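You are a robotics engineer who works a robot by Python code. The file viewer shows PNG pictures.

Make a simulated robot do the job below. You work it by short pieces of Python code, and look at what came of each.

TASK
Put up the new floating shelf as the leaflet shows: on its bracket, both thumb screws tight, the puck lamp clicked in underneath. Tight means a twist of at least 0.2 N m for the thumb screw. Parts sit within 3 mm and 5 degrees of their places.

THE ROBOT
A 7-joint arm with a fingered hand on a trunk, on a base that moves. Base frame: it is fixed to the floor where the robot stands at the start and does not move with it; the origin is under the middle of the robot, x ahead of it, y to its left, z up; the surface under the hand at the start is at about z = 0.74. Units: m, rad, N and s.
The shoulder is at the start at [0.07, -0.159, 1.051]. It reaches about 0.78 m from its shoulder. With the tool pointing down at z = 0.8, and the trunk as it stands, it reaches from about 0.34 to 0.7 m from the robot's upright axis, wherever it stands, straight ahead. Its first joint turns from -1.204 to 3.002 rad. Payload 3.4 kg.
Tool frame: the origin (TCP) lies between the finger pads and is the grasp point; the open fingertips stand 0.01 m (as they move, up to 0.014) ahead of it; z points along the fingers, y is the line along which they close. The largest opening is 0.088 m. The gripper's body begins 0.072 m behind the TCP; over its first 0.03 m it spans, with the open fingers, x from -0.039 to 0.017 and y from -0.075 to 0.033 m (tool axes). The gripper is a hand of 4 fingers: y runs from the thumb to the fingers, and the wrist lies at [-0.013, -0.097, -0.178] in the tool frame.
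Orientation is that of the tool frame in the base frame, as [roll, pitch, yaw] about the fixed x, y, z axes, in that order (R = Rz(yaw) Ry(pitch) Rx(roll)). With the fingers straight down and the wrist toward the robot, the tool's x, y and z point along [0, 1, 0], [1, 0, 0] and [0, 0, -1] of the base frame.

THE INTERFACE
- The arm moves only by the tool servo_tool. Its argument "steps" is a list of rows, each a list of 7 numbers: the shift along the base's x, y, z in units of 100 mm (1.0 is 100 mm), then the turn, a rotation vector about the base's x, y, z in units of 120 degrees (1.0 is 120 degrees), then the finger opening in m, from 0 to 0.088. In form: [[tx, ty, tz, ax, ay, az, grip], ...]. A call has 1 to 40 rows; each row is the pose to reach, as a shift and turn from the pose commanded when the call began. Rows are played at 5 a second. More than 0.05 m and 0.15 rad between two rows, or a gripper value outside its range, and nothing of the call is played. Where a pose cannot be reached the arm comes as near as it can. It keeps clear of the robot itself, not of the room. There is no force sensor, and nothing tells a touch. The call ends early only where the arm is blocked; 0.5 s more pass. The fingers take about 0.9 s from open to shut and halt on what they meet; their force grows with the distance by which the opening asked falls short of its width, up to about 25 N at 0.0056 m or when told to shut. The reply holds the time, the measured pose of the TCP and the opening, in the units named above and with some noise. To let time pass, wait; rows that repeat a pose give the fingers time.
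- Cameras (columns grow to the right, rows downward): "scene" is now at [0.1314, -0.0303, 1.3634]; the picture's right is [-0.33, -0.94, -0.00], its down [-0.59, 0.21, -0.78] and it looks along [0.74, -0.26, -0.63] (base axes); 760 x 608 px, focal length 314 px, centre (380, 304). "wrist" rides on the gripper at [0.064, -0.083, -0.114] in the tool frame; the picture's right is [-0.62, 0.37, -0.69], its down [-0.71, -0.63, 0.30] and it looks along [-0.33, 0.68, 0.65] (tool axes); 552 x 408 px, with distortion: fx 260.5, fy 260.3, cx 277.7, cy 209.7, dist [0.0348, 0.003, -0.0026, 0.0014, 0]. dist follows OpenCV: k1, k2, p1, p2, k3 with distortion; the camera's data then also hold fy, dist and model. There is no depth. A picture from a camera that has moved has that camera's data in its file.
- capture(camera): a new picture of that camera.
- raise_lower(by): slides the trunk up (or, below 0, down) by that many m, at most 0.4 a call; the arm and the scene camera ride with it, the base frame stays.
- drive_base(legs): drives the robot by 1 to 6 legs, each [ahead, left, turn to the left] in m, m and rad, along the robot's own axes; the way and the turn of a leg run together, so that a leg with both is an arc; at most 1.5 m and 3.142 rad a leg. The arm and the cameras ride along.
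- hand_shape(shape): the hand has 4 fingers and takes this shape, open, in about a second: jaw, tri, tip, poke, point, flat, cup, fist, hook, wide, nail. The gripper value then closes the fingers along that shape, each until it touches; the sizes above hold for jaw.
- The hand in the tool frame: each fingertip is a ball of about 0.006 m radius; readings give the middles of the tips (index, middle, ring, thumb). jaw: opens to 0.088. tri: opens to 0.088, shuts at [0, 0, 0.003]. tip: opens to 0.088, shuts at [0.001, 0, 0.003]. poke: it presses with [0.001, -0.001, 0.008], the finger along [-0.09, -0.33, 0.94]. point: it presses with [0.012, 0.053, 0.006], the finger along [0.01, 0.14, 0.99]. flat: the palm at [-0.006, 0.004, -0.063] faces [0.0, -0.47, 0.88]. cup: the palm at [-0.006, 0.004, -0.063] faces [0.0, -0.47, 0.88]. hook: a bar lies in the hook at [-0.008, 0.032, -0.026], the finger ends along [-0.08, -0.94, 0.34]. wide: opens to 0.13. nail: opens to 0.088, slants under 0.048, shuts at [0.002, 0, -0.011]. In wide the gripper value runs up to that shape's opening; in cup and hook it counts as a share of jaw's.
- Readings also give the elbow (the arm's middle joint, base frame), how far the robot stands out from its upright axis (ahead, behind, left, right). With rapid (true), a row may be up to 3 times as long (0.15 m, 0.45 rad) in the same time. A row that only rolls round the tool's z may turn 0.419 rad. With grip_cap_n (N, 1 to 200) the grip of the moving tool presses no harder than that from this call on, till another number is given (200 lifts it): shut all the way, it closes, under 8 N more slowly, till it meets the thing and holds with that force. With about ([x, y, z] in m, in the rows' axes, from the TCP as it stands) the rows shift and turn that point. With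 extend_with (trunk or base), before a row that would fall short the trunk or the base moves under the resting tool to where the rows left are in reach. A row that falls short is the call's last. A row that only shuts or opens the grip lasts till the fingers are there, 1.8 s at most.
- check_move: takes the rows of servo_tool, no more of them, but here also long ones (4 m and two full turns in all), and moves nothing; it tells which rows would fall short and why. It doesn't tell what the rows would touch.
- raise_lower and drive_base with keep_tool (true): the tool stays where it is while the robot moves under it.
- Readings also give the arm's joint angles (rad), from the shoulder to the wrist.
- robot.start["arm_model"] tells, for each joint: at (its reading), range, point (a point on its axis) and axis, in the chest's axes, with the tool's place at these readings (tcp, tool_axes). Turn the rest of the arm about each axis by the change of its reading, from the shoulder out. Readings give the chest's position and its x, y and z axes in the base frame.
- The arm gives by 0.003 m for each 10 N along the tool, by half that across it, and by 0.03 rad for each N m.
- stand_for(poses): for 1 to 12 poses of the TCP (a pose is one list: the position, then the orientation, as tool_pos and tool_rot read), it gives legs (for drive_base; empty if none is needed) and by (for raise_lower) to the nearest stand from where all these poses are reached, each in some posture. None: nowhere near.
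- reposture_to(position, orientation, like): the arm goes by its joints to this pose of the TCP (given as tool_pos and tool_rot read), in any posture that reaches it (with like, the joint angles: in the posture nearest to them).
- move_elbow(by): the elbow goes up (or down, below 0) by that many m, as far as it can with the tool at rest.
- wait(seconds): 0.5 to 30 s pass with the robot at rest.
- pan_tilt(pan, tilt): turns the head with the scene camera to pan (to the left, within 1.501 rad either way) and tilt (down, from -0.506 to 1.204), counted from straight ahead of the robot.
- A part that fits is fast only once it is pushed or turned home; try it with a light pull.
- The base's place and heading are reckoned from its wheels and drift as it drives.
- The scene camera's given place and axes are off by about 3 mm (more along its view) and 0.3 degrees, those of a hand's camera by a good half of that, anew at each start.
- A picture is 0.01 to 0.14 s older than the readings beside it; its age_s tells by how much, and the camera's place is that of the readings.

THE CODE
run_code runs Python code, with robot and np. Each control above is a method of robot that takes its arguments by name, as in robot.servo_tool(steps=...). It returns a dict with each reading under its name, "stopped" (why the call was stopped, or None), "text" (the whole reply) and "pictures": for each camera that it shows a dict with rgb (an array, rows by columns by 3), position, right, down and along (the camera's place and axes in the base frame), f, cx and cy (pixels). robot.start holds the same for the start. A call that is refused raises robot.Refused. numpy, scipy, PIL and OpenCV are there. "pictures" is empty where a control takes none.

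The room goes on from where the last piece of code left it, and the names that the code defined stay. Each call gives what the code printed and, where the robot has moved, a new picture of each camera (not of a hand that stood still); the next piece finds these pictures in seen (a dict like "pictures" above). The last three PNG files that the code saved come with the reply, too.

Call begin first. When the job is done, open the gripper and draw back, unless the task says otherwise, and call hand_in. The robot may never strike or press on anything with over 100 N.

Request:
begin()

```text
The code runs in /workdir/runs/start0.
time: 0.0
tool_pos: [0.4485, -0.3163, 1.334]
tool_rot: [-3.141, -0.001, 1.572]
opening: 0.0876
shape: jaw
fingertips: [[0.0049, 0.049, 0.0014], [-0.0091, 0.0502, 0.0033], [-0.0235, 0.0502, -0.0001], [-0.0001, -0.0498, 0.0001]]
joint angles: [2.829, 0.14, -0.644, 0.553, 0.443, -1.686, -0.449]
elbow: [0.1751, -0.2143, 1.3035]
trunk travel left (down, up): [-0.674, 0.166]
robot x, y, heading: [0.0007, 0.0025, -0.003]
stands out: [0.513, 0.225, 0.221, 0.377]
chest position: [0.0006, -0.002, 1.05]
chest axes: [[1.0, 0.0, -0.0003], [0.0, 1.0, 0.0012], [0.0003, -0.0012, 1.0]]
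head pan, tilt: [-0.34, 0.674]
at 0 s; pictures: scene, wrist
```

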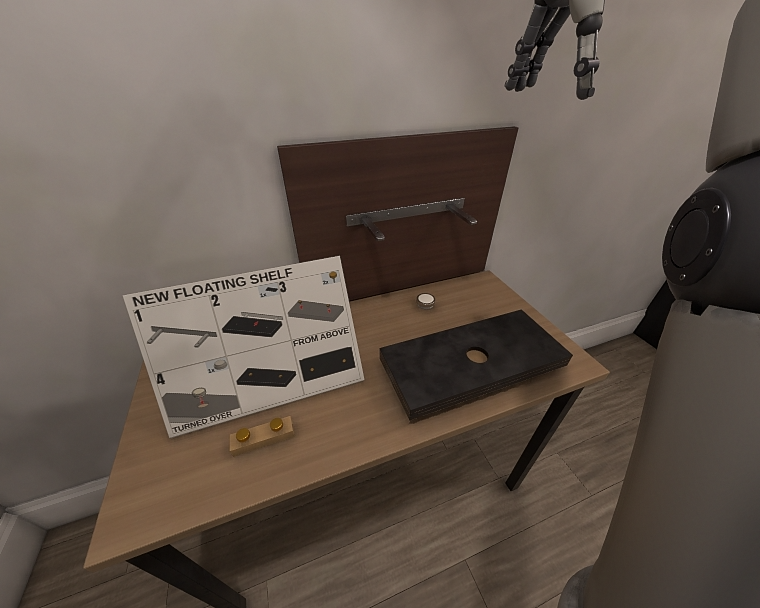

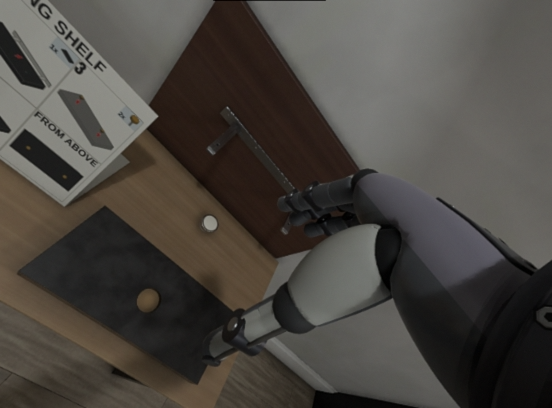

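```python
from PIL import Image
import cv2, json
print({k:(v if k not in('pictures',) else None) for k,v in robot.start.items()})
P=robot.start['pictures']
for k,v in P.items(): print(k,{a:b for a,b in v.items() if a!='rgb'})
def crop(p,x0,y0,x1,y1,s,name):
    im=Image.fromarray(p['rgb'] if isinstance(p,dict) else p).crop((x0,y0,x1,y1))
    im=im.resize((int((x1-x0)*s),int((y1-y0)*s)),Image.BICUBIC); im.save(name)
crop(P['scene'],110,240,380,470,4,'a.png')
crop(P['scene'],320,170,620,440,4,'b.png')
```

```text
{'stopped': None, 'text': 'time: 0.0\ntool_pos: [0.4485, -0.3163, 1.334]\ntool_rot: [-3.141, -0.001, 1.572]\nopening: 0.0876\nshape: jaw\nfingertips: [[0.0049, 0.049, 0.0014], [-0.0091, 0.0502, 0.0033], [-0.0235, 0.0502, -0.0001], [-0.0001, -0.0498, 0.0001]]\njoint angles: [2.829, 0.14, -0.644, 0.553, 0.443, -1.686, -0.449]\nelbow: [0.1751, -0.2143, 1.3035]\ntrunk travel left (down, up): [-0.674, 0.166]\nrobot x, y, heading: [0.0007, 0.0025, -0.003]\nstands out: [0.513, 0.225, 0.221, 0.377]\nchest position: [0.0006, -0.002, 1.05]\nchest axes: [[1.0, 0.0, -0.0003], [0.0, 1.0, 0.0012], [0.0003, -0.0012, 1.0]]\nhead pan, tilt: [-0.34, 0.674]', 'time': 0.0, 'tool_pos': [0.4485, -0.3163, 1.334], 'tool_rot': [-3.141, -0.001, 1.572], 'opening': 0.0876, 'shape': 'jaw', 'fingertips': [[0.0049, 0.049, 0.0014], [-0.0091, 0.0502, 0.0033], [-0.0235, 0.0502, -0.0001], [-0.0001, -0.0498, 0.0001]], 'joint angles': [2.829, 0.14, -0.644, 0.553, 0.443, -1.686, -0.449], 'elbow': [0.1751, -0.2143, 1.3035], 'trunk travel left (down, up)': [-0.674, 0.166], 'robot x, y, heading': [0.0007, 0.0025, -0.003], 'stands out': [0.513, 0.225, 0.221, 0.377], 'chest position': [0.0006, -0.002, 1.05], 'chest axes': [[1.0, 0.0, -0.0003], [0.0, 1.0, 0.0012], [0.0003, -0.0012, 1.0]], 'head pan, tilt':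 [-0.34, 0.674], 'pictures': None, 'arm_model': {'at': [2.829, 0.13998, -0.64315, 0.55257, 0.44366, -1.68634, -0.4482], 'range': [[-1.15192, 2.96706], [-0.40143, 2.56563], [-2.56563, 2.56563], [0.03491, 2.51327], [-2.86234, 2.86234], [-2.00713, 2.00713], [-3.00197, 3.00197]], 'point': [[0.0697, -0.0908, 0.0004], [0.0697, -0.1575, 0.0005], [0.0952, -0.1691, 0.0796], [0.1758, -0.2132, 0.2548], [0.2228, -0.241, 0.3359], [0.3511, -0.3264, 0.4615], [0.3842, -0.3265, 0.4176]], 'axis': [[0.0, -1.0, 0.0012], [0.9516, -0.0004, -0.3073], [0.3043, -0.1384, 0.9425], [0.6051, 0.7922, -0.079], [0.6452, -0.4298, 0.6317], [-0.3462, -0.9015, -0.2597], [0.6023, -0.0013, -0.7983]], 'slides': [False, False, False, False, False, False, False], 'tcp': [0.448, -0.3141, 0.2837], 'tool_axes': [[0.0003, 1.0, -0.0013], [1.0, -0.0003, 0.0006], [0.0006, -0.0013, -1.0]]}}
scene {'position': array([ 0.1314, -0.0303,  1.3634]), 'right': array([-0.3331, -0.9429, -0.0011]), 'down': array([-0.5891,  0.209 , -0.7806]), 'along': array([ 0.7362, -0.2594, -0.6251]), 'f': 313.7, 'cx': 380.0, 'cy': 304.0, 'age_s': 0.022}
wrist {'position': array([ 0.3664, -0.2518,  1.4477]), 'right': array([ 0.3671, -0.62  ,  0.6935]), 'down': array([-0.6301, -0.7142, -0.3049]), 'along': array([ 0.6843, -0.325 , -0.6528]), 'f': 260.5, 'cx': 277.7, 'cy': 209.7, 'fy': 260.3, 'dist': array([ 0.0348,  0.003 , -0.0026,  0.0014,  0.    ]), 'model': 'radial', 'age_s': 0.041}
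at 0 s; pictures: a.png, b.png
```

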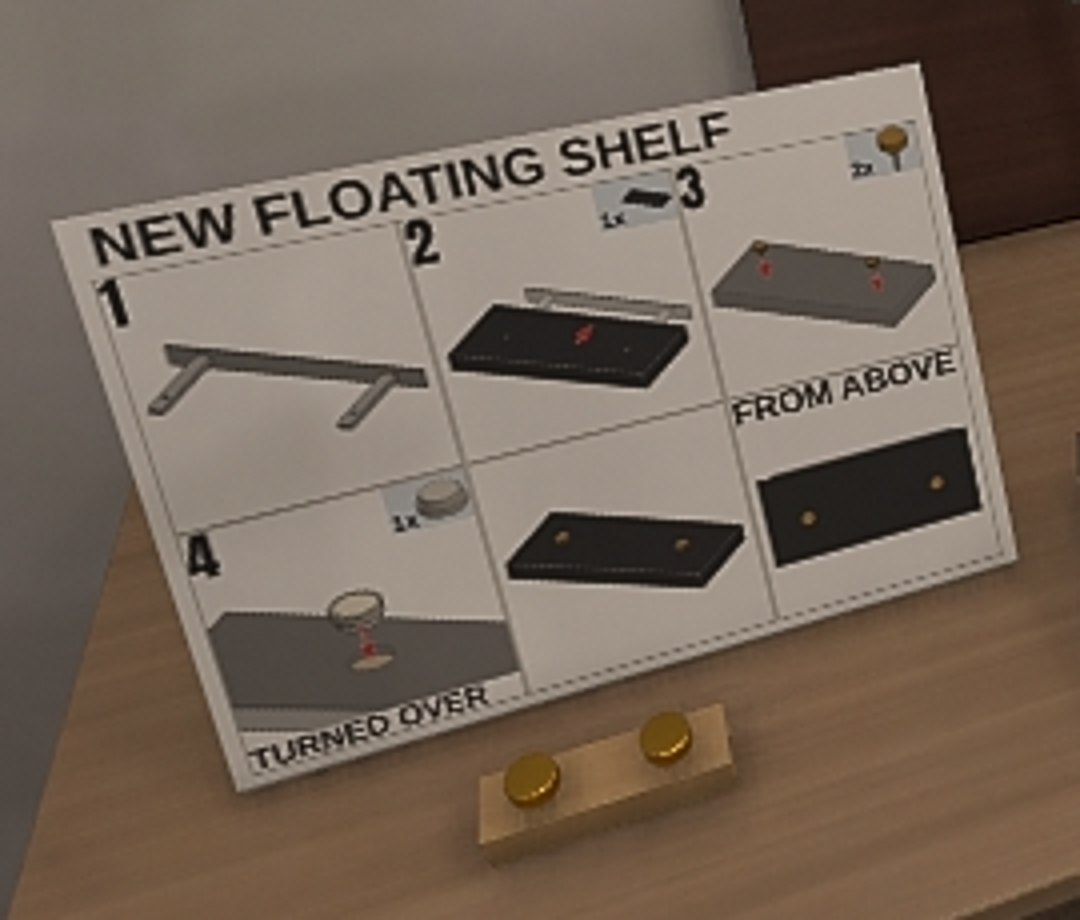

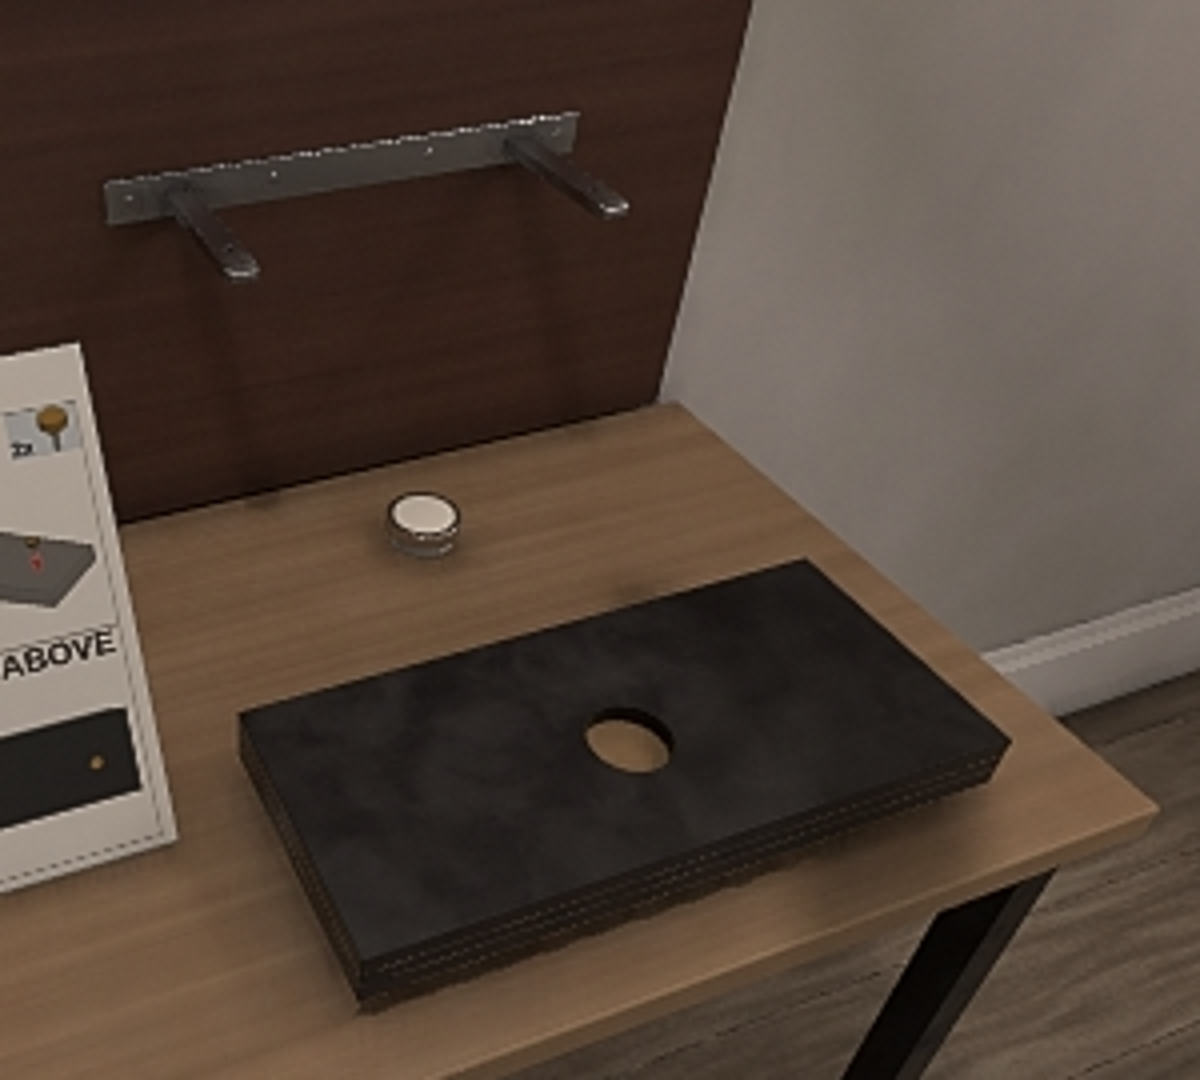

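```python
from scipy.spatial.transform import Rotation as Rot
np.set_printoptions(precision=4,suppress=True,linewidth=150)
def ray(p,u,v):
    if 'dist' in p:
        K=np.array([[p['f'],0,p['cx']],[0,p['fy'],p['cy']],[0,0,1]])
        x,y=cv2.undistortPoints(np.array([[[u,v]]],float),K,np.array(p['dist']))[0,0]
    else: x,y=(u-p['cx'])/p['f'],(v-p['cy'])/p['f']
    d=np.array(p['along'])+x*np.array(p['right'])+y*np.array(p['down'])
    return np.array(p['position']),d/np.linalg.norm(d)
def onz(p,u,v,z):
    o,d=ray(p,u,v); return o+d*(z-o[2])/d[2]
def onx(p,u,v,x):
    o,d=ray(p,u,v); return o+d*(x-o[0])/d[0]
def proj(p,X):
    X=np.atleast_2d(X)-np.array(p['position'])
    c=np.stack([X@p['right'],X@p['down'],X@p['along']],1)
    if 'dist' in p:
        K=np.array([[p['f'],0,p['cx']],[0,p['fy'],p['cy']],[0,0,1]])
        return cv2.projectPoints(c,np.zeros(3),np.zeros(3),K,np.array(p['dist']))[0][:,0]
    return c[:,:2]/c[:,2:]*p['f']+[p['cx'],p['cy']]
def tri(obs):
    A=np.zeros((3,3));b=np.zeros(3)
    for p,u,v in obs:
        o,d=ray(p,u,v);M=np.eye(3)-np.outer(d,d);A+=M;b+=M@o
    X=np.linalg.solve(A,b)
    return X,[np.round(proj(p,X)[0]-[u,v],1).tolist() for p,u,v in obs]
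S=P['scene'];W=P['wrist']
for n,(u,v) in dict(tFL=(84,568),tFR=(609,372),tBR=(489,270),panelBR=(485,271),leafBL=(169,438),leafBR=(364,380),blk=(231,456),lamp=(426,305)).items(): print(n,onz(S,u,v,.74))
print('shelf',tri([(S,380,348.5),(W,106,206)]),tri([(S,410,410.5),(W,19,271)]),tri([(S,572.5,355),(W,197,383)]))
print('hole',tri([(S,477.5,355),(W,148,300)]))
print('lamp',tri([(S,426,298.5),(W,209.5,223)]))
print('rodL',tri([(S,380,237),(W,211,150)]))
print('rodR',tri([(S,473.5,221),(W,286,231)]))
print('plate',tri([(S,346.5,215.5),(W,226,107)]))
crop(W,0,0,552,408,2.5,'a.png')
```

```text
tFL [0.4014 0.362  0.74  ]
tFR [ 0.4178 -0.7378  0.74  ]
tBR [ 0.9201 -0.733   0.74  ]
panelBR [ 0.9192 -0.7152  0.74  ]
leafBL [0.5926 0.2718 0.74  ]
leafBR [ 0.5988 -0.1533  0.74  ]
blk [0.51   0.1498 0.74  ]
lamp [ 0.8121 -0.4245  0.74  ]
shelf (array([ 0.6291, -0.2027,  0.8051]), [[-1.1, -0.5], [0.0, 1.3]]) (array([ 0.4508, -0.204 ,  0.803 ]), [[-1.2, -0.5], [-0.0, 1.5]]) (array([ 0.4574, -0.6202,  0.8064]), [[-2.8, -0.4], [0.4, 2.9]])
hole (array([ 0.5291, -0.4084,  0.8104]), [[-1.8, -0.6], [0.1, 2.0]])
lamp (array([ 0.8004, -0.411 ,  0.78  ]), [[-1.1, -0.5], [0.0, 1.2]])
rodL (array([ 0.775 , -0.2555,  1.0227]), [[-0.7, -0.5], [-0.0, 1.0]])
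rodR (array([ 0.7836, -0.5165,  1.0205]), [[-1.2, -0.4], [0.1, 1.3]])
plate (array([ 0.8917, -0.2058,  1.0362]), [[-0.4, -0.3], [-0.1, 0.5]])
at 0 s; pictures: a.png
```

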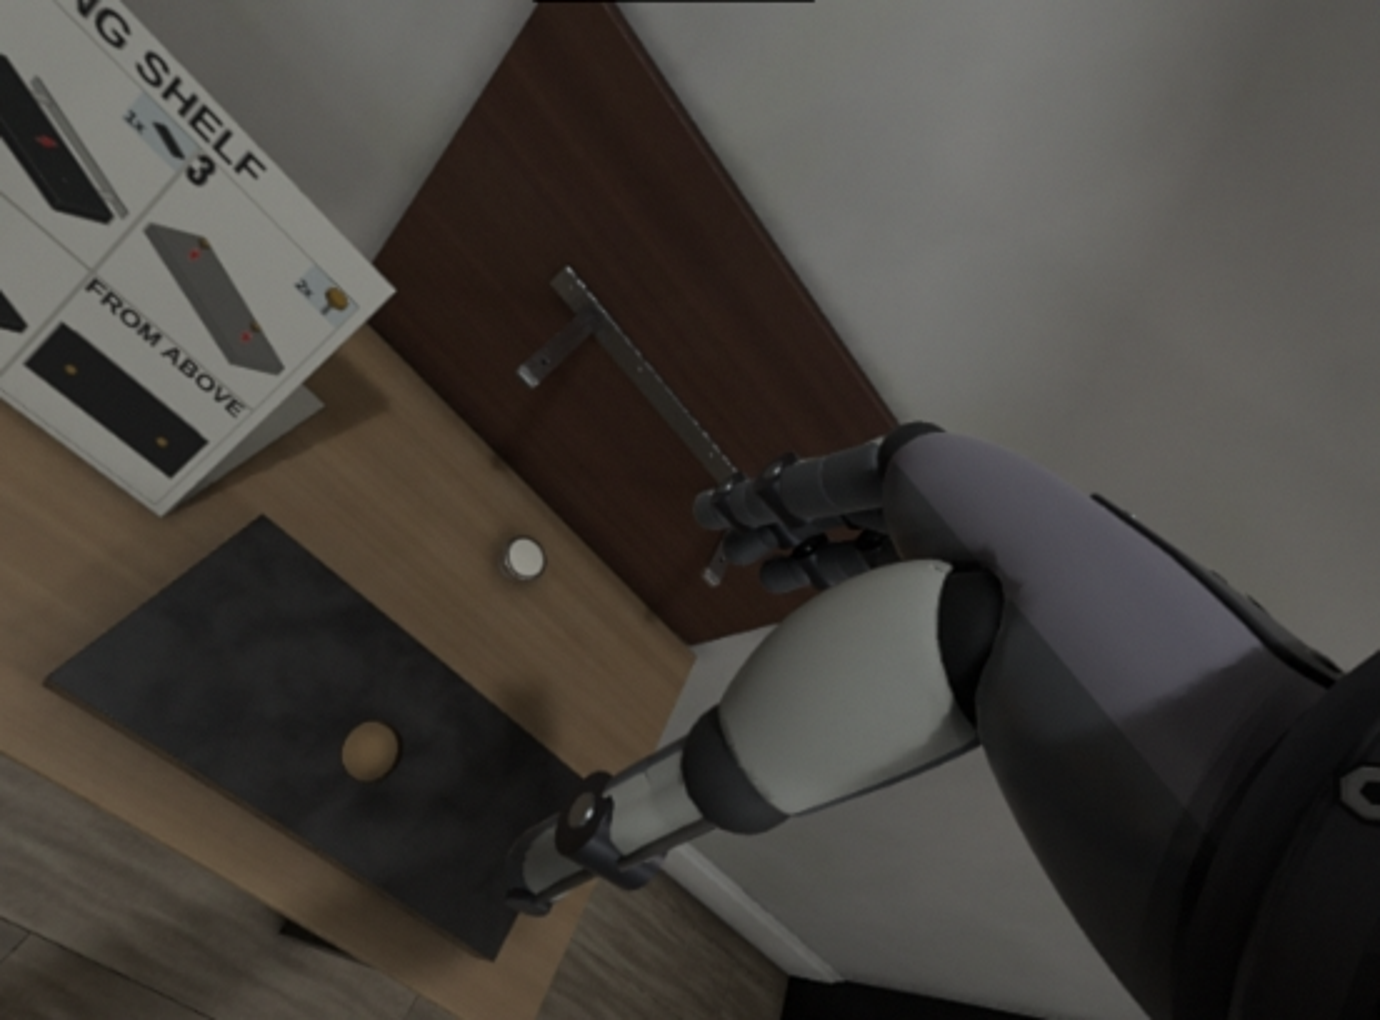

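```python
def show(r,keys=('time','tool_pos','tool_rot','opening','joint angles','elbow','robot x, y, heading','trunk travel left (down, up)')):
    print('stopped:',r['stopped'],'|',' | '.join(f"{k}={r[k]}" for k in keys if k in r))
r=robot.raise_lower(by=-0.3);show(r)
r=robot.pan_tilt(pan=0.15,tilt=0.35)
L1=robot.capture(camera='scene')['pictures']['scene']
r=robot.pan_tilt(pan=-0.6,tilt=0.35)
S1=robot.capture(camera='scene')['pictures']['scene']
crop(L1,220,160,560,460,4,'a.png')
crop(S1,220,180,580,480,4,'b.png')
print(r['text'])
```

```text
stopped: None | time=4.1 | tool_pos=[0.4476, -0.3164, 1.0346] | tool_rot=[-3.141, -0.001, 1.572] | opening=0.0876 | joint angles=[2.829, 0.141, -0.639, 0.55, 0.44, -1.688, -0.447] | elbow=[0.1755, -0.2158, 1.0046] | robot x, y, heading=[0.0007, 0.0025, -0.003] | trunk travel left (down, up)=[-0.374, 0.466]
time: 7.0
tool_pos: [0.4481, -0.3171, 1.034]
tool_rot: [-3.141, -0.001, 1.572]
opening: 0.0876
shape: jaw
fingertips: [[0.0049, 0.049, 0.0014], [-0.0091, 0.0502, 0.0033], [-0.0235, 0.0502, -0.0001], [-0.0001, -0.0498, 0.0001]]
joint angles: [2.831, 0.14, -0.641, 0.555, 0.442, -1.684, -0.447]
elbow: [0.1755, -0.2158, 1.0046]
trunk travel left (down, up): [-0.374, 0.466]
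robot x, y, heading: [0.0007, 0.0025, -0.003]
stands out: [0.513, 0.225, 0.221, 0.377]
chest position: [-0.0002, -0.0012, 0.7509]
chest axes: [[1.0, 0.0, -0.0003], [0.0, 1.0, 0.0012], [0.0003, -0.0012, 1.0]]
head pan, tilt: [-0.6, 0.351]
at 7 s; pictures: scene, wrist, a.png, b.png
```

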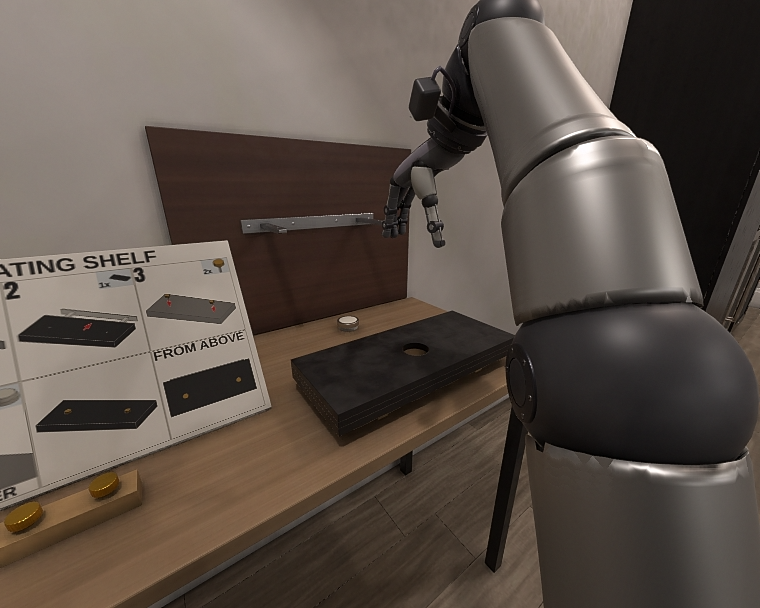

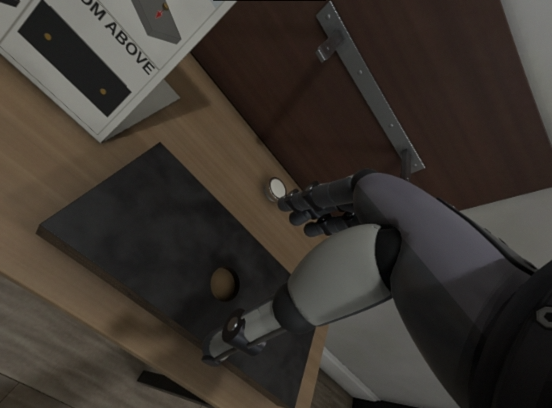

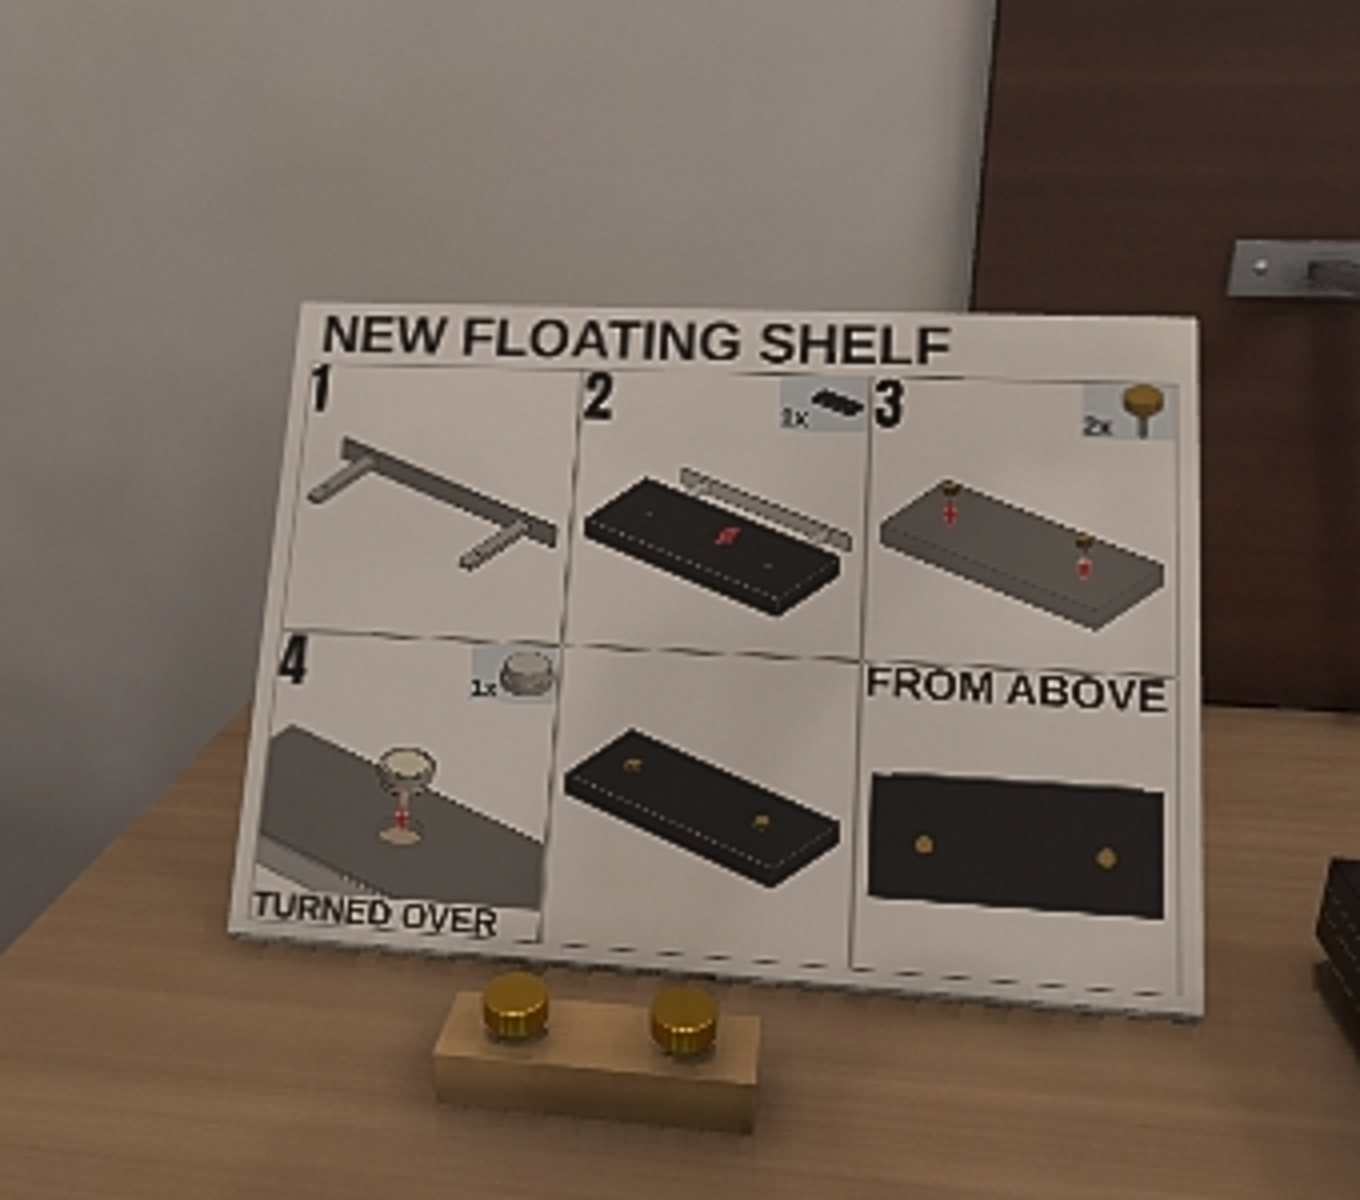

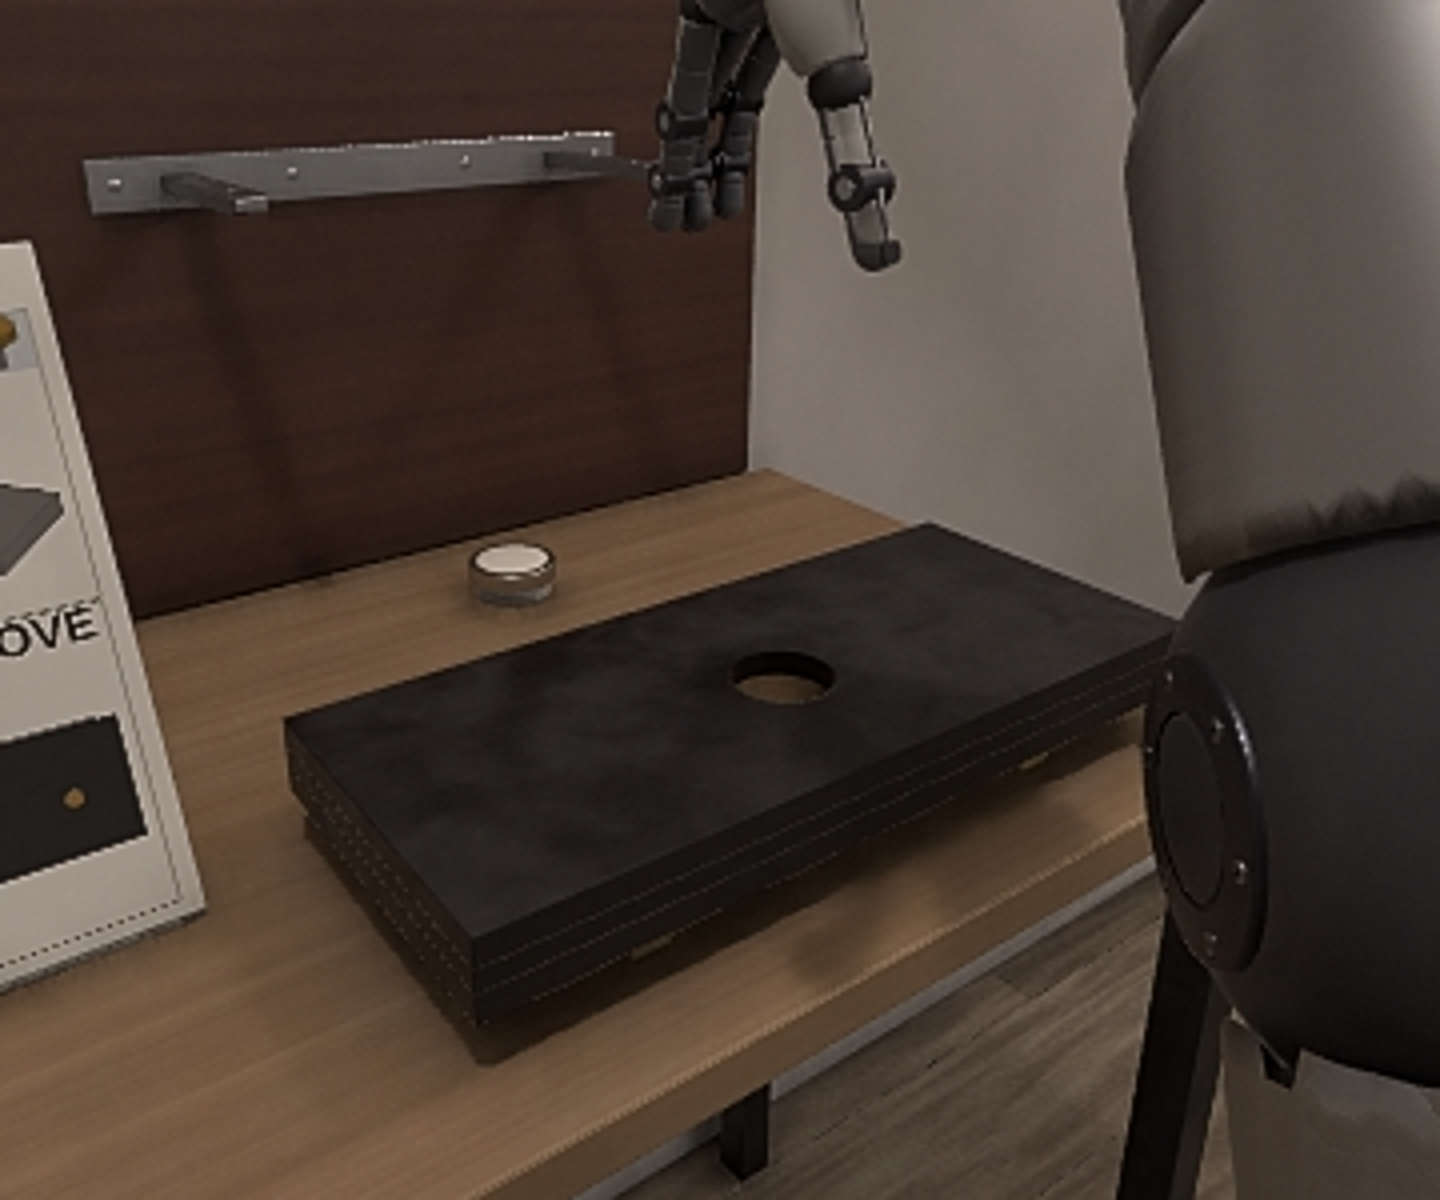

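```python
AM=robot.start['arm_model']
Q0=np.array(AM['at']);AX=np.array(AM['axis']);AX/=np.linalg.norm(AX,axis=1)[:,None];PT=np.array(AM['point']);RNG=np.array(AM['range'])
T0=np.eye(4);T0[:3,:3]=Rot.from_matrix(np.array(AM['tool_axes']).T).as_matrix();T0[:3,3]=AM['tcp']
def fk(q,full=False):
    T=np.eye(4);pts=[]
    for i in range(7):
        pts.append(T[:3,:3]@PT[i]+T[:3,3])
        R=Rot.from_rotvec(AX[i]*(q[i]-Q0[i])).as_matrix();E=np.eye(4);E[:3,:3]=R;E[:3,3]=PT[i]-R@PT[i];T=T@E
    return (T@T0,np.array(pts)) if full else T@T0
print(fk(r['joint angles']), r['chest position'])
print('j7 axis in tool',T0[:3,:3].T@AX[6], 'pts in tool',(PT[4:]-T0[:3,3])@T0[:3,:3])
def grid(p,x0,y0,x1,y1,s,name,step=10,gain=1.0,gamma=1.0,marks=None):
    a=p['rgb'] if isinstance(p,dict) else p
    a=(np.clip((a/255.*gain),0,1)**gamma*255).astype(np.uint8)
    M=np.array([[s,0,-(x0)*s],[0,s,-(y0)*s]],float)   # pixel centre (u,v) -> ((u-x0)*s,(v-y0)*s)
    im=cv2.warpAffine(a,M,(int((x1-x0)*s),int((y1-y0)*s)),flags=cv2.INTER_CUBIC)
    for u in range(int(np.ceil(x0/step))*step,int(x1),step):
        X=int((u-x0)*s);cv2.line(im,(X,0),(X,8),(255,255,0),1);cv2.putText(im,str(u),(X-12,20),0,0.4,(255,255,0),1)
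    for v in range(int(np.ceil(y0/step))*step,int(y1),step):
        Y=int((v-y0)*s);cv2.line(im,(0,Y),(8,Y),(255,255,0),1);cv2.putText(im,str(v),(10,Y+4),0,0.4,(255,255,0),1)
    if marks is not None:
        for u,v in marks: cv2.drawMarker(im,(int(round((u-x0)*s)),int(round((v-y0)*s))),(0,255,0),cv2.MARKER_CROSS,9,1)
    Image.fromarray(im).save(name)
print('BL',tri([(S,379.8,348.2),(S1,290.7,359.2)]))
print('FL',tri([(S,409.8,410.3),(S1,338,414.3)]))
print('FLb',tri([(S,410.5,420),(S1,339,435.5)]))
print('BR',tri([(S,521.3,309.3),(S1,451.8,310.2)]))
print('hole',tri([(S,477,354.5),(S1,415.5,349)]))
print('lamp',tri([(S,425.5,298.3),(S1,347.7,319.3)]))
print('plateTL',tri([(S,345.7,215.3),(S1,240.5,219.7)]))
print('plateTR',tri([(S,464.3,197.6),(S1,373,212.7)]))
print('rodL',tri([(S,379.8,238),(S1,283,230.7)]))
print('screwL',tri([(S,242.5,434.3),(L1,348.5,406.8)]))
print('screwR',tri([(S,276,423.2),(L1,390.8,410.7)]))
print('batten',onz(S1,378,419.5,.74),onz(S1,387,415.5,.74),onz(S1,475,372,.74),onz(S1,481,369.5,.74))
```

```text
[[ 0.0011  1.      0.0024  0.448 ]
 [ 1.     -0.0011 -0.0003 -0.3141]
 [-0.0003  0.0024 -1.      0.2839]
 [ 0.      0.      0.      1.    ]] [-0.0002, -0.0012, 0.7509]
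j7 axis in tool [-0.0001  0.6018  0.7986] pts in tool [[ 0.073  -0.2252 -0.0524]
 [-0.0126 -0.0968 -0.1778]
 [-0.0126 -0.0637 -0.1339]]
BL (array([ 0.6275, -0.2032,  0.8055]), [[-0.5, 0.1], [0.7, -0.2]])
FL (array([ 0.4488, -0.205 ,  0.8041]), [[-0.1, 0.0], [0.1, -0.0]])
FLb (array([ 0.449 , -0.2069,  0.7672]), [[-1.0, 0.1], [1.5, -0.4]])
BR (array([ 0.637 , -0.6261,  0.8036]), [[-0.3, -0.1], [0.4, -0.0]])
hole (array([ 0.5338, -0.4165,  0.8023]), [[-0.1, -0.0], [0.2, -0.0]])
lamp (array([ 0.8147, -0.4209,  0.7659]), [[-0.1, 0.0], [0.2, -0.0]])
plateTL (array([ 0.9099, -0.2083,  1.0283]), [[-0.2, 0.0], [0.2, -0.0]])
plateTR (array([ 0.9166, -0.5713,  1.0289]), [[-0.1, 0.0], [0.1, -0.0]])
rodL (array([ 0.7867, -0.2619,  1.0123]), [[0.4, -0.0], [-0.4, 0.0]])
screwL (array([0.5171, 0.1158, 0.7893]), [[-0.2, 0.1], [0.3, 0.0]])
screwR (array([0.5219, 0.0531, 0.7858]), [[-0.1, 0.0], [0.2, 0.0]])
batten [ 0.4721 -0.2863  0.74  ] [ 0.4716 -0.304   0.74  ] [ 0.4764 -0.5299  0.74  ] [ 0.4756 -0.5478  0.74  ]
at 7 s; pictures: none, as the robot has not moved
```

```python
from scipy.optimize import least_squares
def RR(x=None,y=None,z=None):
    x,y,z=[None if a is None else np.array(a,float)/np.linalg.norm(a) for a in (x,y,z)]
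    if x is None: x=np.cross(y,z)
    if y is None: y=np.cross(z,x)
    if z is None: z=np.cross(x,y)
    return np.stack([x,y,z],1)
def rv(ax,deg): return Rot.from_rotvec(np.array(ax,float)/np.linalg.norm(ax)*np.radians(deg)).as_matrix()
RA=RR(y=[0,0,-1],z=[1,0,0]);RB=RR(y=[0,0,1],z=[1,0,0]);RD=RR(y=[1,0,0],z=[0,0,-1])
MID=RNG.mean(1);HALF=(RNG[:,1]-RNG[:,0])/2
def ik(p,R,chest,q0,wq=0.0,yaw=0):
    Rz=rv([0,0,1],np.degrees(yaw));pc=Rz.T@(np.array(p)-np.array(chest));Rc=Rz.T@R
    def f(q):
        T=fk(q)
        return np.r_[(T[:3,3]-pc)*10,Rot.from_matrix(T[:3,:3]@Rc.T).as_rotvec()*2,0.02*((q-MID)/HALF)**3,wq*(q-q0)]
    s=least_squares(f,np.clip(q0,RNG[:,0]+1e-3,RNG[:,1]-1e-3),bounds=(RNG[:,0],RNG[:,1]),max_nfev=60)
    T,pts=fk(s.x,True)
    return s.x,np.linalg.norm(s.fun[:6]),(Rz@pts.T).T+chest
def iks(p,R,chest,n=14,yaw=0):
    out=[];rs=np.random.RandomState(0)
    for i in range(n):
        q,e,pts=ik(p,R,chest,MID+HALF*rs.uniform(-.8,.8,7),yaw=yaw)
        if e<0.01 and not any(np.abs(q-o[0]).max()<0.15 for o in out): out.append((q,pts[3]))
    return out
import time;t=time.time()
for name,p,R in [('A',[.5,-.42,.785],RA),('B',[.76,-.39,1.012],RB),('Dn',[.5,-.42,1.15],RD),('Dn2',[.5,-.42,1.15],rv([0,0,1],180)@RD)]:
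  for cz in (0.85,1.05):
    print(name,cz)
    for q,el in iks(p,R,[0,-.15,cz],8): print('   ',q.round(2),el.round(2),'margin',(HALF-abs(q-MID)).min().round(2))
print(time.time()-t)
```

```text
A 0.85
    [1.93 1.59 1.34 2.35 0.95 1.02 0.93] [ 0.09 -0.59  0.85] margin 0.16
    [ 2.81 -0.16 -0.47  2.35 -0.92  0.64 -2.34] [ 0.18 -0.28  1.11] margin 0.16
    [ 1.92  1.59  1.35  2.35 -2.19 -1.03 -2.21] [ 0.09 -0.59  0.85] margin 0.16
A 1.05
    [1.48 1.41 1.04 2.16 0.05 0.73 1.62] [ 0.14 -0.58  1.03] margin 0.35
    [ 2.03 -0.1  -0.41  2.16 -0.36  1.11 -2.7 ] [ 0.33 -0.29  1.15] margin 0.3
    [ 2.16  0.3  -0.21  2.16  2.77 -0.96  0.  ] [ 0.31 -0.4   1.17] margin 0.09
B 0.85
    [ 1.91  0.68  1.15  1.04 -0.89  0.74 -0.45] [ 0.29 -0.46  0.92] margin 1.0
    [ 1.59  0.7   1.79  1.04  1.99 -0.53  2.48] [ 0.3  -0.47  0.86] margin 0.52
    [ 1.52 -0.32 -1.92  1.04  0.92  0.72  1.18] [ 0.34 -0.25  0.85] margin 0.08
    [ 1.4  -0.26 -2.18  1.04 -2.08 -0.61 -1.84] [ 0.34 -0.26  0.82] margin 0.14
B 1.05
    [ 1.51  0.61  1.13  0.91 -1.07  1.08 -0.27] [ 0.31 -0.45  1.02] margin 0.88
    [ 1.38  0.64  1.42  0.92  1.88 -0.99  2.82] [ 0.31 -0.45  1.  ] margin 0.18
    [ 1.26 -0.29 -1.68  0.91  1.22  1.    0.76] [ 0.33 -0.26  0.97] margin 0.11
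    [ 1.28  0.64  1.63  0.92  1.74 -0.91  2.8 ] [ 0.3  -0.45  0.98] margin 0.2
    [ 1.14 -0.26 -1.95  0.91 -1.69 -0.89 -2.35] [ 0.33 -0.26  0.94] margin 0.14
Dn 0.85
Dn 1.05
    [ 2.4   1.06  1.39  1.53 -1.48 -1.55  0.46] [ 0.18 -0.54  1.17] margin 0.46
    [ 2.92 -0.17 -0.61  1.53  0.68 -1.   -0.72] [ 0.16 -0.28  1.32] margin 0.05
    [ 2.35  1.07  1.45  1.54  1.64  1.57 -2.68] [ 0.19 -0.54  1.16] margin 0.33
    [-0.6   2.1  -1.96  1.53 -1.4  -1.48  0.45] [ 0.17 -0.54  1.18] margin 0.47
Dn2 0.85
Dn2 1.05
6.585927248001099
at 7 s; pictures: none, as the robot has not moved
```

```python
def path_test(poses,chest,q,verbose=True):
    worst=9;
    for p,R in poses:
        q,e,pts=ik(p,R,chest,q,wq=0.002)
        m=(HALF-abs(q-MID)).min();worst=min(worst,m if e<0.02 else -e)
        if verbose: print(np.round(p,2),q.round(2),'e%.3f'%e,'el',pts[3].round(2),'wr',pts[5].round(2))
    return worst,q
def flip(pitch,p):
    ps=[(p,rv([0,1,0],a)@RA) for a in np.linspace(0,pitch,4)]
    ps+=[(p,rv([0,1,0],pitch)@RA@rv([0,0,1],-a)) for a in np.linspace(0,180,7)[1:]]
    ps+=[(p,rv([0,1,0],a)@RB) for a in np.linspace(pitch,0,4)[1:]]
    return ps
qa=np.array([1.48,1.41,1.04,2.16,0.05,0.73,1.62])
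for pitch in (0,60,80,-60,-85):
  for z in (1.0,1.1):
    for by in (-.2,-.35):
      print(pitch,z,by,round(path_test(flip(pitch,[.5,-.42,z]),[0,by,1.2 if pitch>=0 else 1.0],qa,False)[0],2))
path_test(flip(70,[.5,-.42,1.0]),[0,-.25,1.2],qa)
```

```text
0 1.0 -0.2 -0.38
0 1.0 -0.35 -0.6
0 1.1 -0.2 -0.36
0 1.1 -0.35 -0.39
60 1.0 -0.2 0.18
60 1.0 -0.35 0.21
60 1.1 -0.2 0.08
60 1.1 -0.35 0.08
80 1.0 -0.2 0.18
80 1.0 -0.35 0.2
80 1.1 -0.2 0.1
80 1.1 -0.35 0.1
-60 1.0 -0.2 0.02
-60 1.0 -0.35 0.08
-60 1.1 -0.2 0.05
-60 1.1 -0.35 0.11
-85 1.0 -0.2 -0.22
-85 1.0 -0.35 -0.15
-85 1.1 -0.2 0.0
-85 1.1 -0.35 0.0
[ 0.5  -0.42  1.  ] [1.61 1.18 1.11 2.35 0.28 1.1  1.62] e0.000 el [ 0.2  -0.66  1.19] wr [ 0.32 -0.41  1.1 ]
[ 0.5  -0.42  1.  ] [1.91 1.08 1.05 2.21 1.05 1.1  1.28] e0.000 el [ 0.22 -0.64  1.24] wr [ 0.38 -0.41  1.16]
[ 0.5  -0.42  1.  ] [2.   0.9  1.02 1.9  1.67 1.23 0.93] e0.000 el [ 0.25 -0.61  1.27] wr [ 0.45 -0.41  1.2 ]
[ 0.5  -0.42  1.  ] [1.97 0.67 0.98 1.48 2.11 1.51 0.64] e0.000 el [ 0.29 -0.56  1.28] wr [ 0.53 -0.41  1.2 ]
[ 0.5  -0.42  1.  ] [2.1  0.5  0.77 1.57 2.02 1.48 0.3 ] e0.000 el [ 0.3  -0.53  1.31] wr [ 0.51 -0.36  1.19]
[ 0.5  -0.42  1.  ] [2.2  0.4  0.65 1.74 1.82 1.39 0.05] e0.000 el [ 0.3  -0.5   1.34] wr [ 0.47 -0.33  1.18]
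[ 0.5  -0.42  1.  ] [ 2.27  0.39  0.59  1.95  1.5   1.32 -0.13] e0.000 el [ 0.29 -0.5   1.35] wr [ 0.43 -0.32  1.16]
[ 0.5  -0.42  1.  ] [ 2.29  0.49  0.55  2.14  1.07  1.28 -0.35] e0.000 el [ 0.28 -0.53  1.35] wr [ 0.38 -0.34  1.15]
[ 0.5  -0.42  1.  ] [ 2.15  0.86  0.68  2.27  0.58  1.29 -0.87] e0.000 el [ 0.25 -0.61  1.29] wr [ 0.35 -0.38  1.14]
[ 0.5  -0.42  1.  ] [ 2.01  1.18  0.84  2.29  0.38  0.97 -1.52] e0.000 el [ 0.19 -0.66  1.24] wr [ 0.35 -0.43  1.13]
[ 0.5  -0.42  1.  ] [ 1.6   1.25  0.98  2.34 -0.41  1.14 -1.2 ] e0.000 el [ 0.18 -0.67  1.19] wr [ 0.31 -0.43  1.06]
[ 0.5  -0.42  1.  ] [ 1.02  1.19  1.33  2.17 -1.05  1.33 -1.01] e0.000 el [ 0.18 -0.66  1.13] wr [ 0.3  -0.43  0.98]
[ 0.5  -0.42  1.  ] [ 0.65  1.01  1.64  1.85 -1.55  1.5  -0.83] e0.000 el [ 0.18 -0.63  1.06] wr [ 0.32 -0.43  0.9 ]
at 7 s; pictures: none, as the robot has not moved
```

```python
def rpy(R): return Rot.from_matrix(R).as_euler('xyz').tolist()
def Rof(r): return Rot.from_euler('xyz',r['tool_rot']).as_matrix()
class C: pass
cmd=C()
def sync(r):
    cmd.p=np.array(r['tool_pos']);cmd.R=Rof(r);cmd.last=r
r=robot.raise_lower(by=0.3)
r=robot.drive_base(legs=[[-0.03,-0.30,0]]);show(r)
ch=np.array(r['chest position'])
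pt=[0.46,-0.50,1.10]
q,e,pts=ik(pt,RA,ch,qa);print(q,e,pts[3])
r=robot.reposture_to(position=pt,orientation=rpy(RA),like=q.tolist());show(r);sync(r)
cmd.p=np.array(pt);cmd.R=RA;cmd.g=0.088
r=robot.pan_tilt(pan=-0.2,tilt=0.65)
```

```text
stopped: None | time=13.8 | tool_pos=[0.4182, -0.6219, 1.3321] | tool_rot=[3.14, -0.005, 1.566] | opening=0.0876 | joint angles=[2.822, 0.148, -0.639, 0.532, 0.44, -1.695, -0.442] | elbow=[0.1473, -0.5212, 1.3037] | robot x, y, heading=[-0.0287, -0.3045, -0.002] | trunk travel left (down, up)=[-0.673, 0.167]
[2.1894 1.2775 1.4889 2.3094 1.2477 1.3566 1.0712] 0.00020320880800529358 [ 0.1294 -0.7235  1.112 ]
stopped: None | time=19.2 | tool_pos=[0.4606, -0.4988, 1.1008] | tool_rot=[-1.571, -0.002, -1.569] | opening=0.0878 | joint angles=[2.271, 1.271, 1.408, 2.302, 1.264, 1.335, 1.07] | elbow=[0.1243, -0.7205, 1.1189] | robot x, y, heading=[-0.0287, -0.3046, -0.002] | trunk travel left (down, up)=[-0.673, 0.167]
at 20 s; pictures: scene, wrist
```

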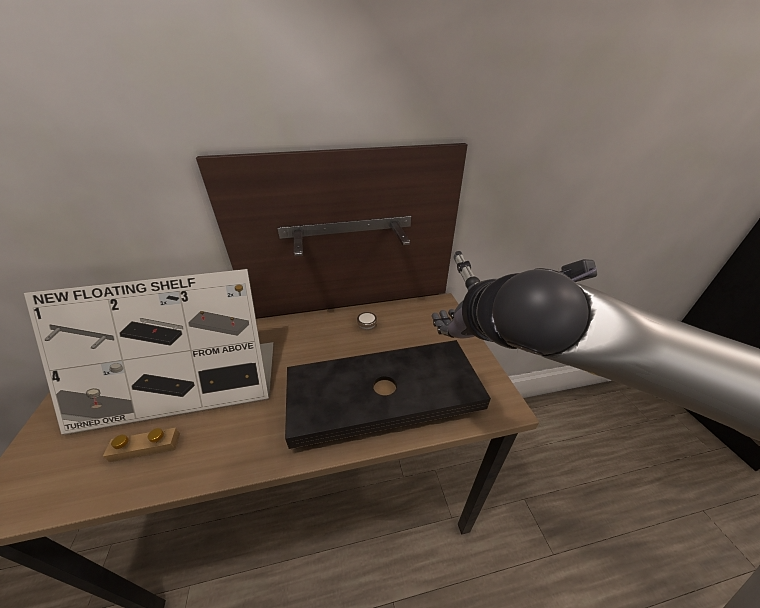

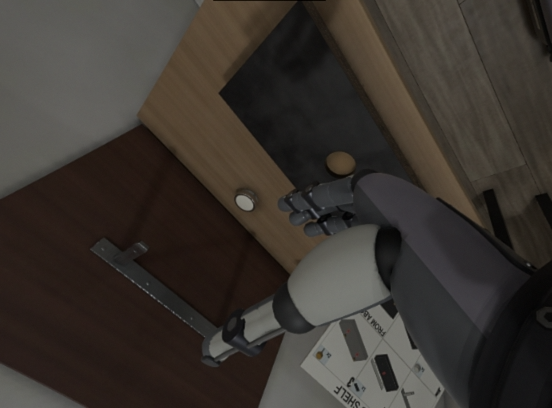

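```python
def rows_for(ways,ds=0.03,da=0.12):
    """ways: list of (p,R,g); returns list of absolute poses"""
    out=[];p0,R0,g0=cmd.p.copy(),cmd.R.copy(),cmd.g
    for p,R,g in ways:
        p=p0 if p is None else np.array(p,float);R=R0 if R is None else R;g=g0 if g is None else g
        w=Rot.from_matrix(R@R0.T).as_rotvec()
        n=max(1,int(np.ceil(max(np.linalg.norm(p-p0)/ds,np.linalg.norm(w)/da)-1e-6)))
        for i in range(1,n+1):
            s=i/n;out.append((p0+(p-p0)*s,Rot.from_rotvec(w*s).as_matrix()@R0,g0+(g-g0)*s))
        p0,R0,g0=p,R,g
    return out
def torows(ps):
    return [[*((p-cmd.p)*10),*(Rot.from_matrix(R@cmd.R.T).as_rotvec()/np.radians(120)),float(g)] for p,R,g in ps]
def play(ps,quiet=False,**kw):
    for i in range(0,len(ps),40):
        c=ps[i:i+40]
        r=robot.servo_tool(steps=[[float(x) for x in row] for row in torows(c)],**kw)
        cmd.p,cmd.R,cmd.g=c[-1][0].copy(),c[-1][1].copy(),c[-1][2];cmd.last=r
        ep=np.array(r['tool_pos'])-cmd.p;er=Rot.from_matrix(Rof(r)@cmd.R.T).as_rotvec()
        if not quiet or r['stopped']: print('t',r['time'],'pos',r['tool_pos'],'err mm',(ep*1000).round(1),'deg',np.degrees(er).round(2),'open',r['opening'],'q',r['joint angles'])
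        if r['stopped'] or np.linalg.norm(ep)>0.012:
            print('STOP',r['text']);sync(r);raise RuntimeError('stopped')
    return r
def go(p=None,R=None,g=None,ds=0.03,da=0.12,**kw): return play(rows_for([(p,R,g)],ds,da),**kw)
def gow(ways,ds=0.03,da=0.12,**kw): return play(rows_for(ways,ds,da),**kw)
def chk(ways,ds=0.1,da=0.3):
    r=robot.check_move(steps=[[float(x) for x in row] for row in torows(rows_for(ways,ds,da))]);print(r['text'])
def cap(c='scene'): return robot.capture(camera=c)['pictures'][c]
S2=seen['scene'];W2=seen['wrist']
Rv=rv([0,1,0],20)@RR(y=[0,0,-1],z=[0,1,0])
chk([([0.45,-0.33,1.22],Rv,None)])
```

```text
every row is in reach
fingertips at the last pose, as now bent (base frame): [[0.438, -0.328, 1.172], [0.424, -0.327, 1.176], [0.411, -0.33, 1.181], [0.467, -0.329, 1.267]]
at 20 s; pictures: scene, wrist
```

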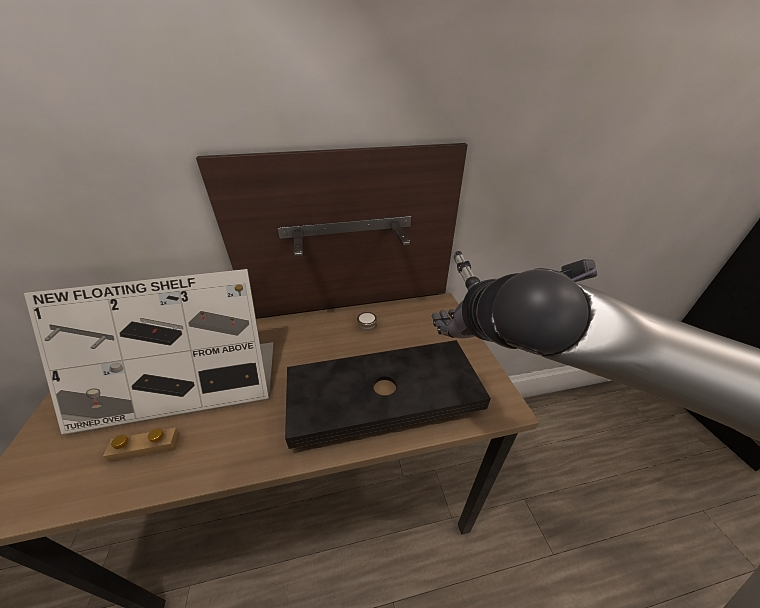

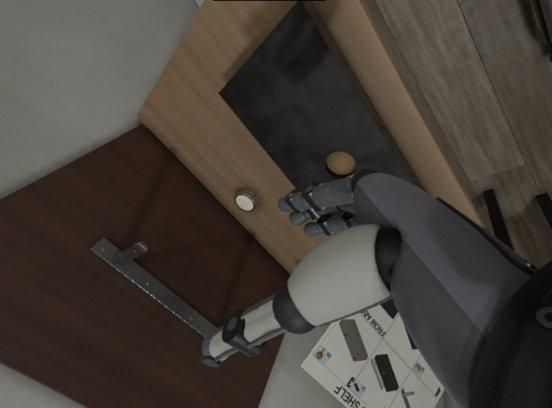

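```python
r=go([0.45,-0.33,1.22],Rv)
robot.pan_tilt(pan=-0.15,tilt=0.35)
def toolview(p,r,xplane=0.0,s=4000,yr=(-0.09,0.08),zr=(-0.14,0.03),gain=1.6):
    R=Rof(r);o=np.array(r['tool_pos'])
    zs=np.arange(zr[1],zr[0],-1/s);ys=np.arange(yr[0],yr[1],1/s)
    Z,Y=np.meshgrid(zs,ys);X=o+np.stack([np.full(Z.size,xplane),Y.ravel(),Z.ravel()],1)@R.T
    uv=proj(p,X).astype(np.float32).reshape(*Z.shape,2)
    im=cv2.remap(p['rgb'],uv[...,0],uv[...,1],cv2.INTER_CUBIC);im=np.clip(im*gain,0,255).astype(np.uint8)
    for z in np.arange(-0.2,0.05,0.02):
        c=int((zr[1]-z)*s);cv2.line(im,(c,0),(c,im.shape[0]),(0,200,0),1);cv2.putText(im,'%d'%round(z*1000),(c+2,12),0,0.4,(255,255,0),1)
    for y in np.arange(-0.2,0.2,0.02):
        c=int((y-yr[0])*s);cv2.line(im,(0,c),(im.shape[1],c),(0,200,0),1);cv2.putText(im,'%d'%round(y*1000),(2,c-2),0,0.4,(255,255,0),1)
    return im
ims=[]
for g in (0.088,0.06,0.04,0.02):
    r=go(g=g,quiet=True);r=go(g=g,quiet=True);p=cap();print(g,r['opening'],r['fingertips'])
    ims.append(toolview(p,r,-0.01))
Image.fromarray(np.vstack([np.hstack(ims[:2]),np.hstack(ims[2:])])).save('a.png')
```

```text
t 24.0 pos [0.4503, -0.3308, 1.2189] err mm [ 0.3 -0.8 -1.1] deg [-0.01  0.11 -0.17] open 0.0878 q [2.016, 0.679, 1.756, 1.173, 2.641, 1.649, -0.511]
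0.088 0.0878 [[0.0049, 0.049, 0.0014], [-0.0091, 0.0502, 0.0033], [-0.0235, 0.0502, -0.0001], [-0.0001, -0.0498, 0.0001]]
0.06 0.0604 [[0.0052, 0.0355, 0.0044], [-0.0083, 0.0357, 0.0032], [-0.0237, 0.0369, -0.0003], [0.0001, -0.0371, 0.0019]]
0.04 0.0396 [[0.0045, 0.0256, 0.0038], [-0.009, 0.0258, 0.0025], [-0.0232, 0.0268, -0.0002], [-0.0004, -0.027, 0.002]]
0.02 0.0203 [[0.0049, 0.0156, 0.0025], [-0.0088, 0.0159, 0.0035], [-0.0229, 0.0165, 0.0], [-0.0001, -0.0162, 0.0021]]
at 31 s; pictures: scene, wrist, a.png
```

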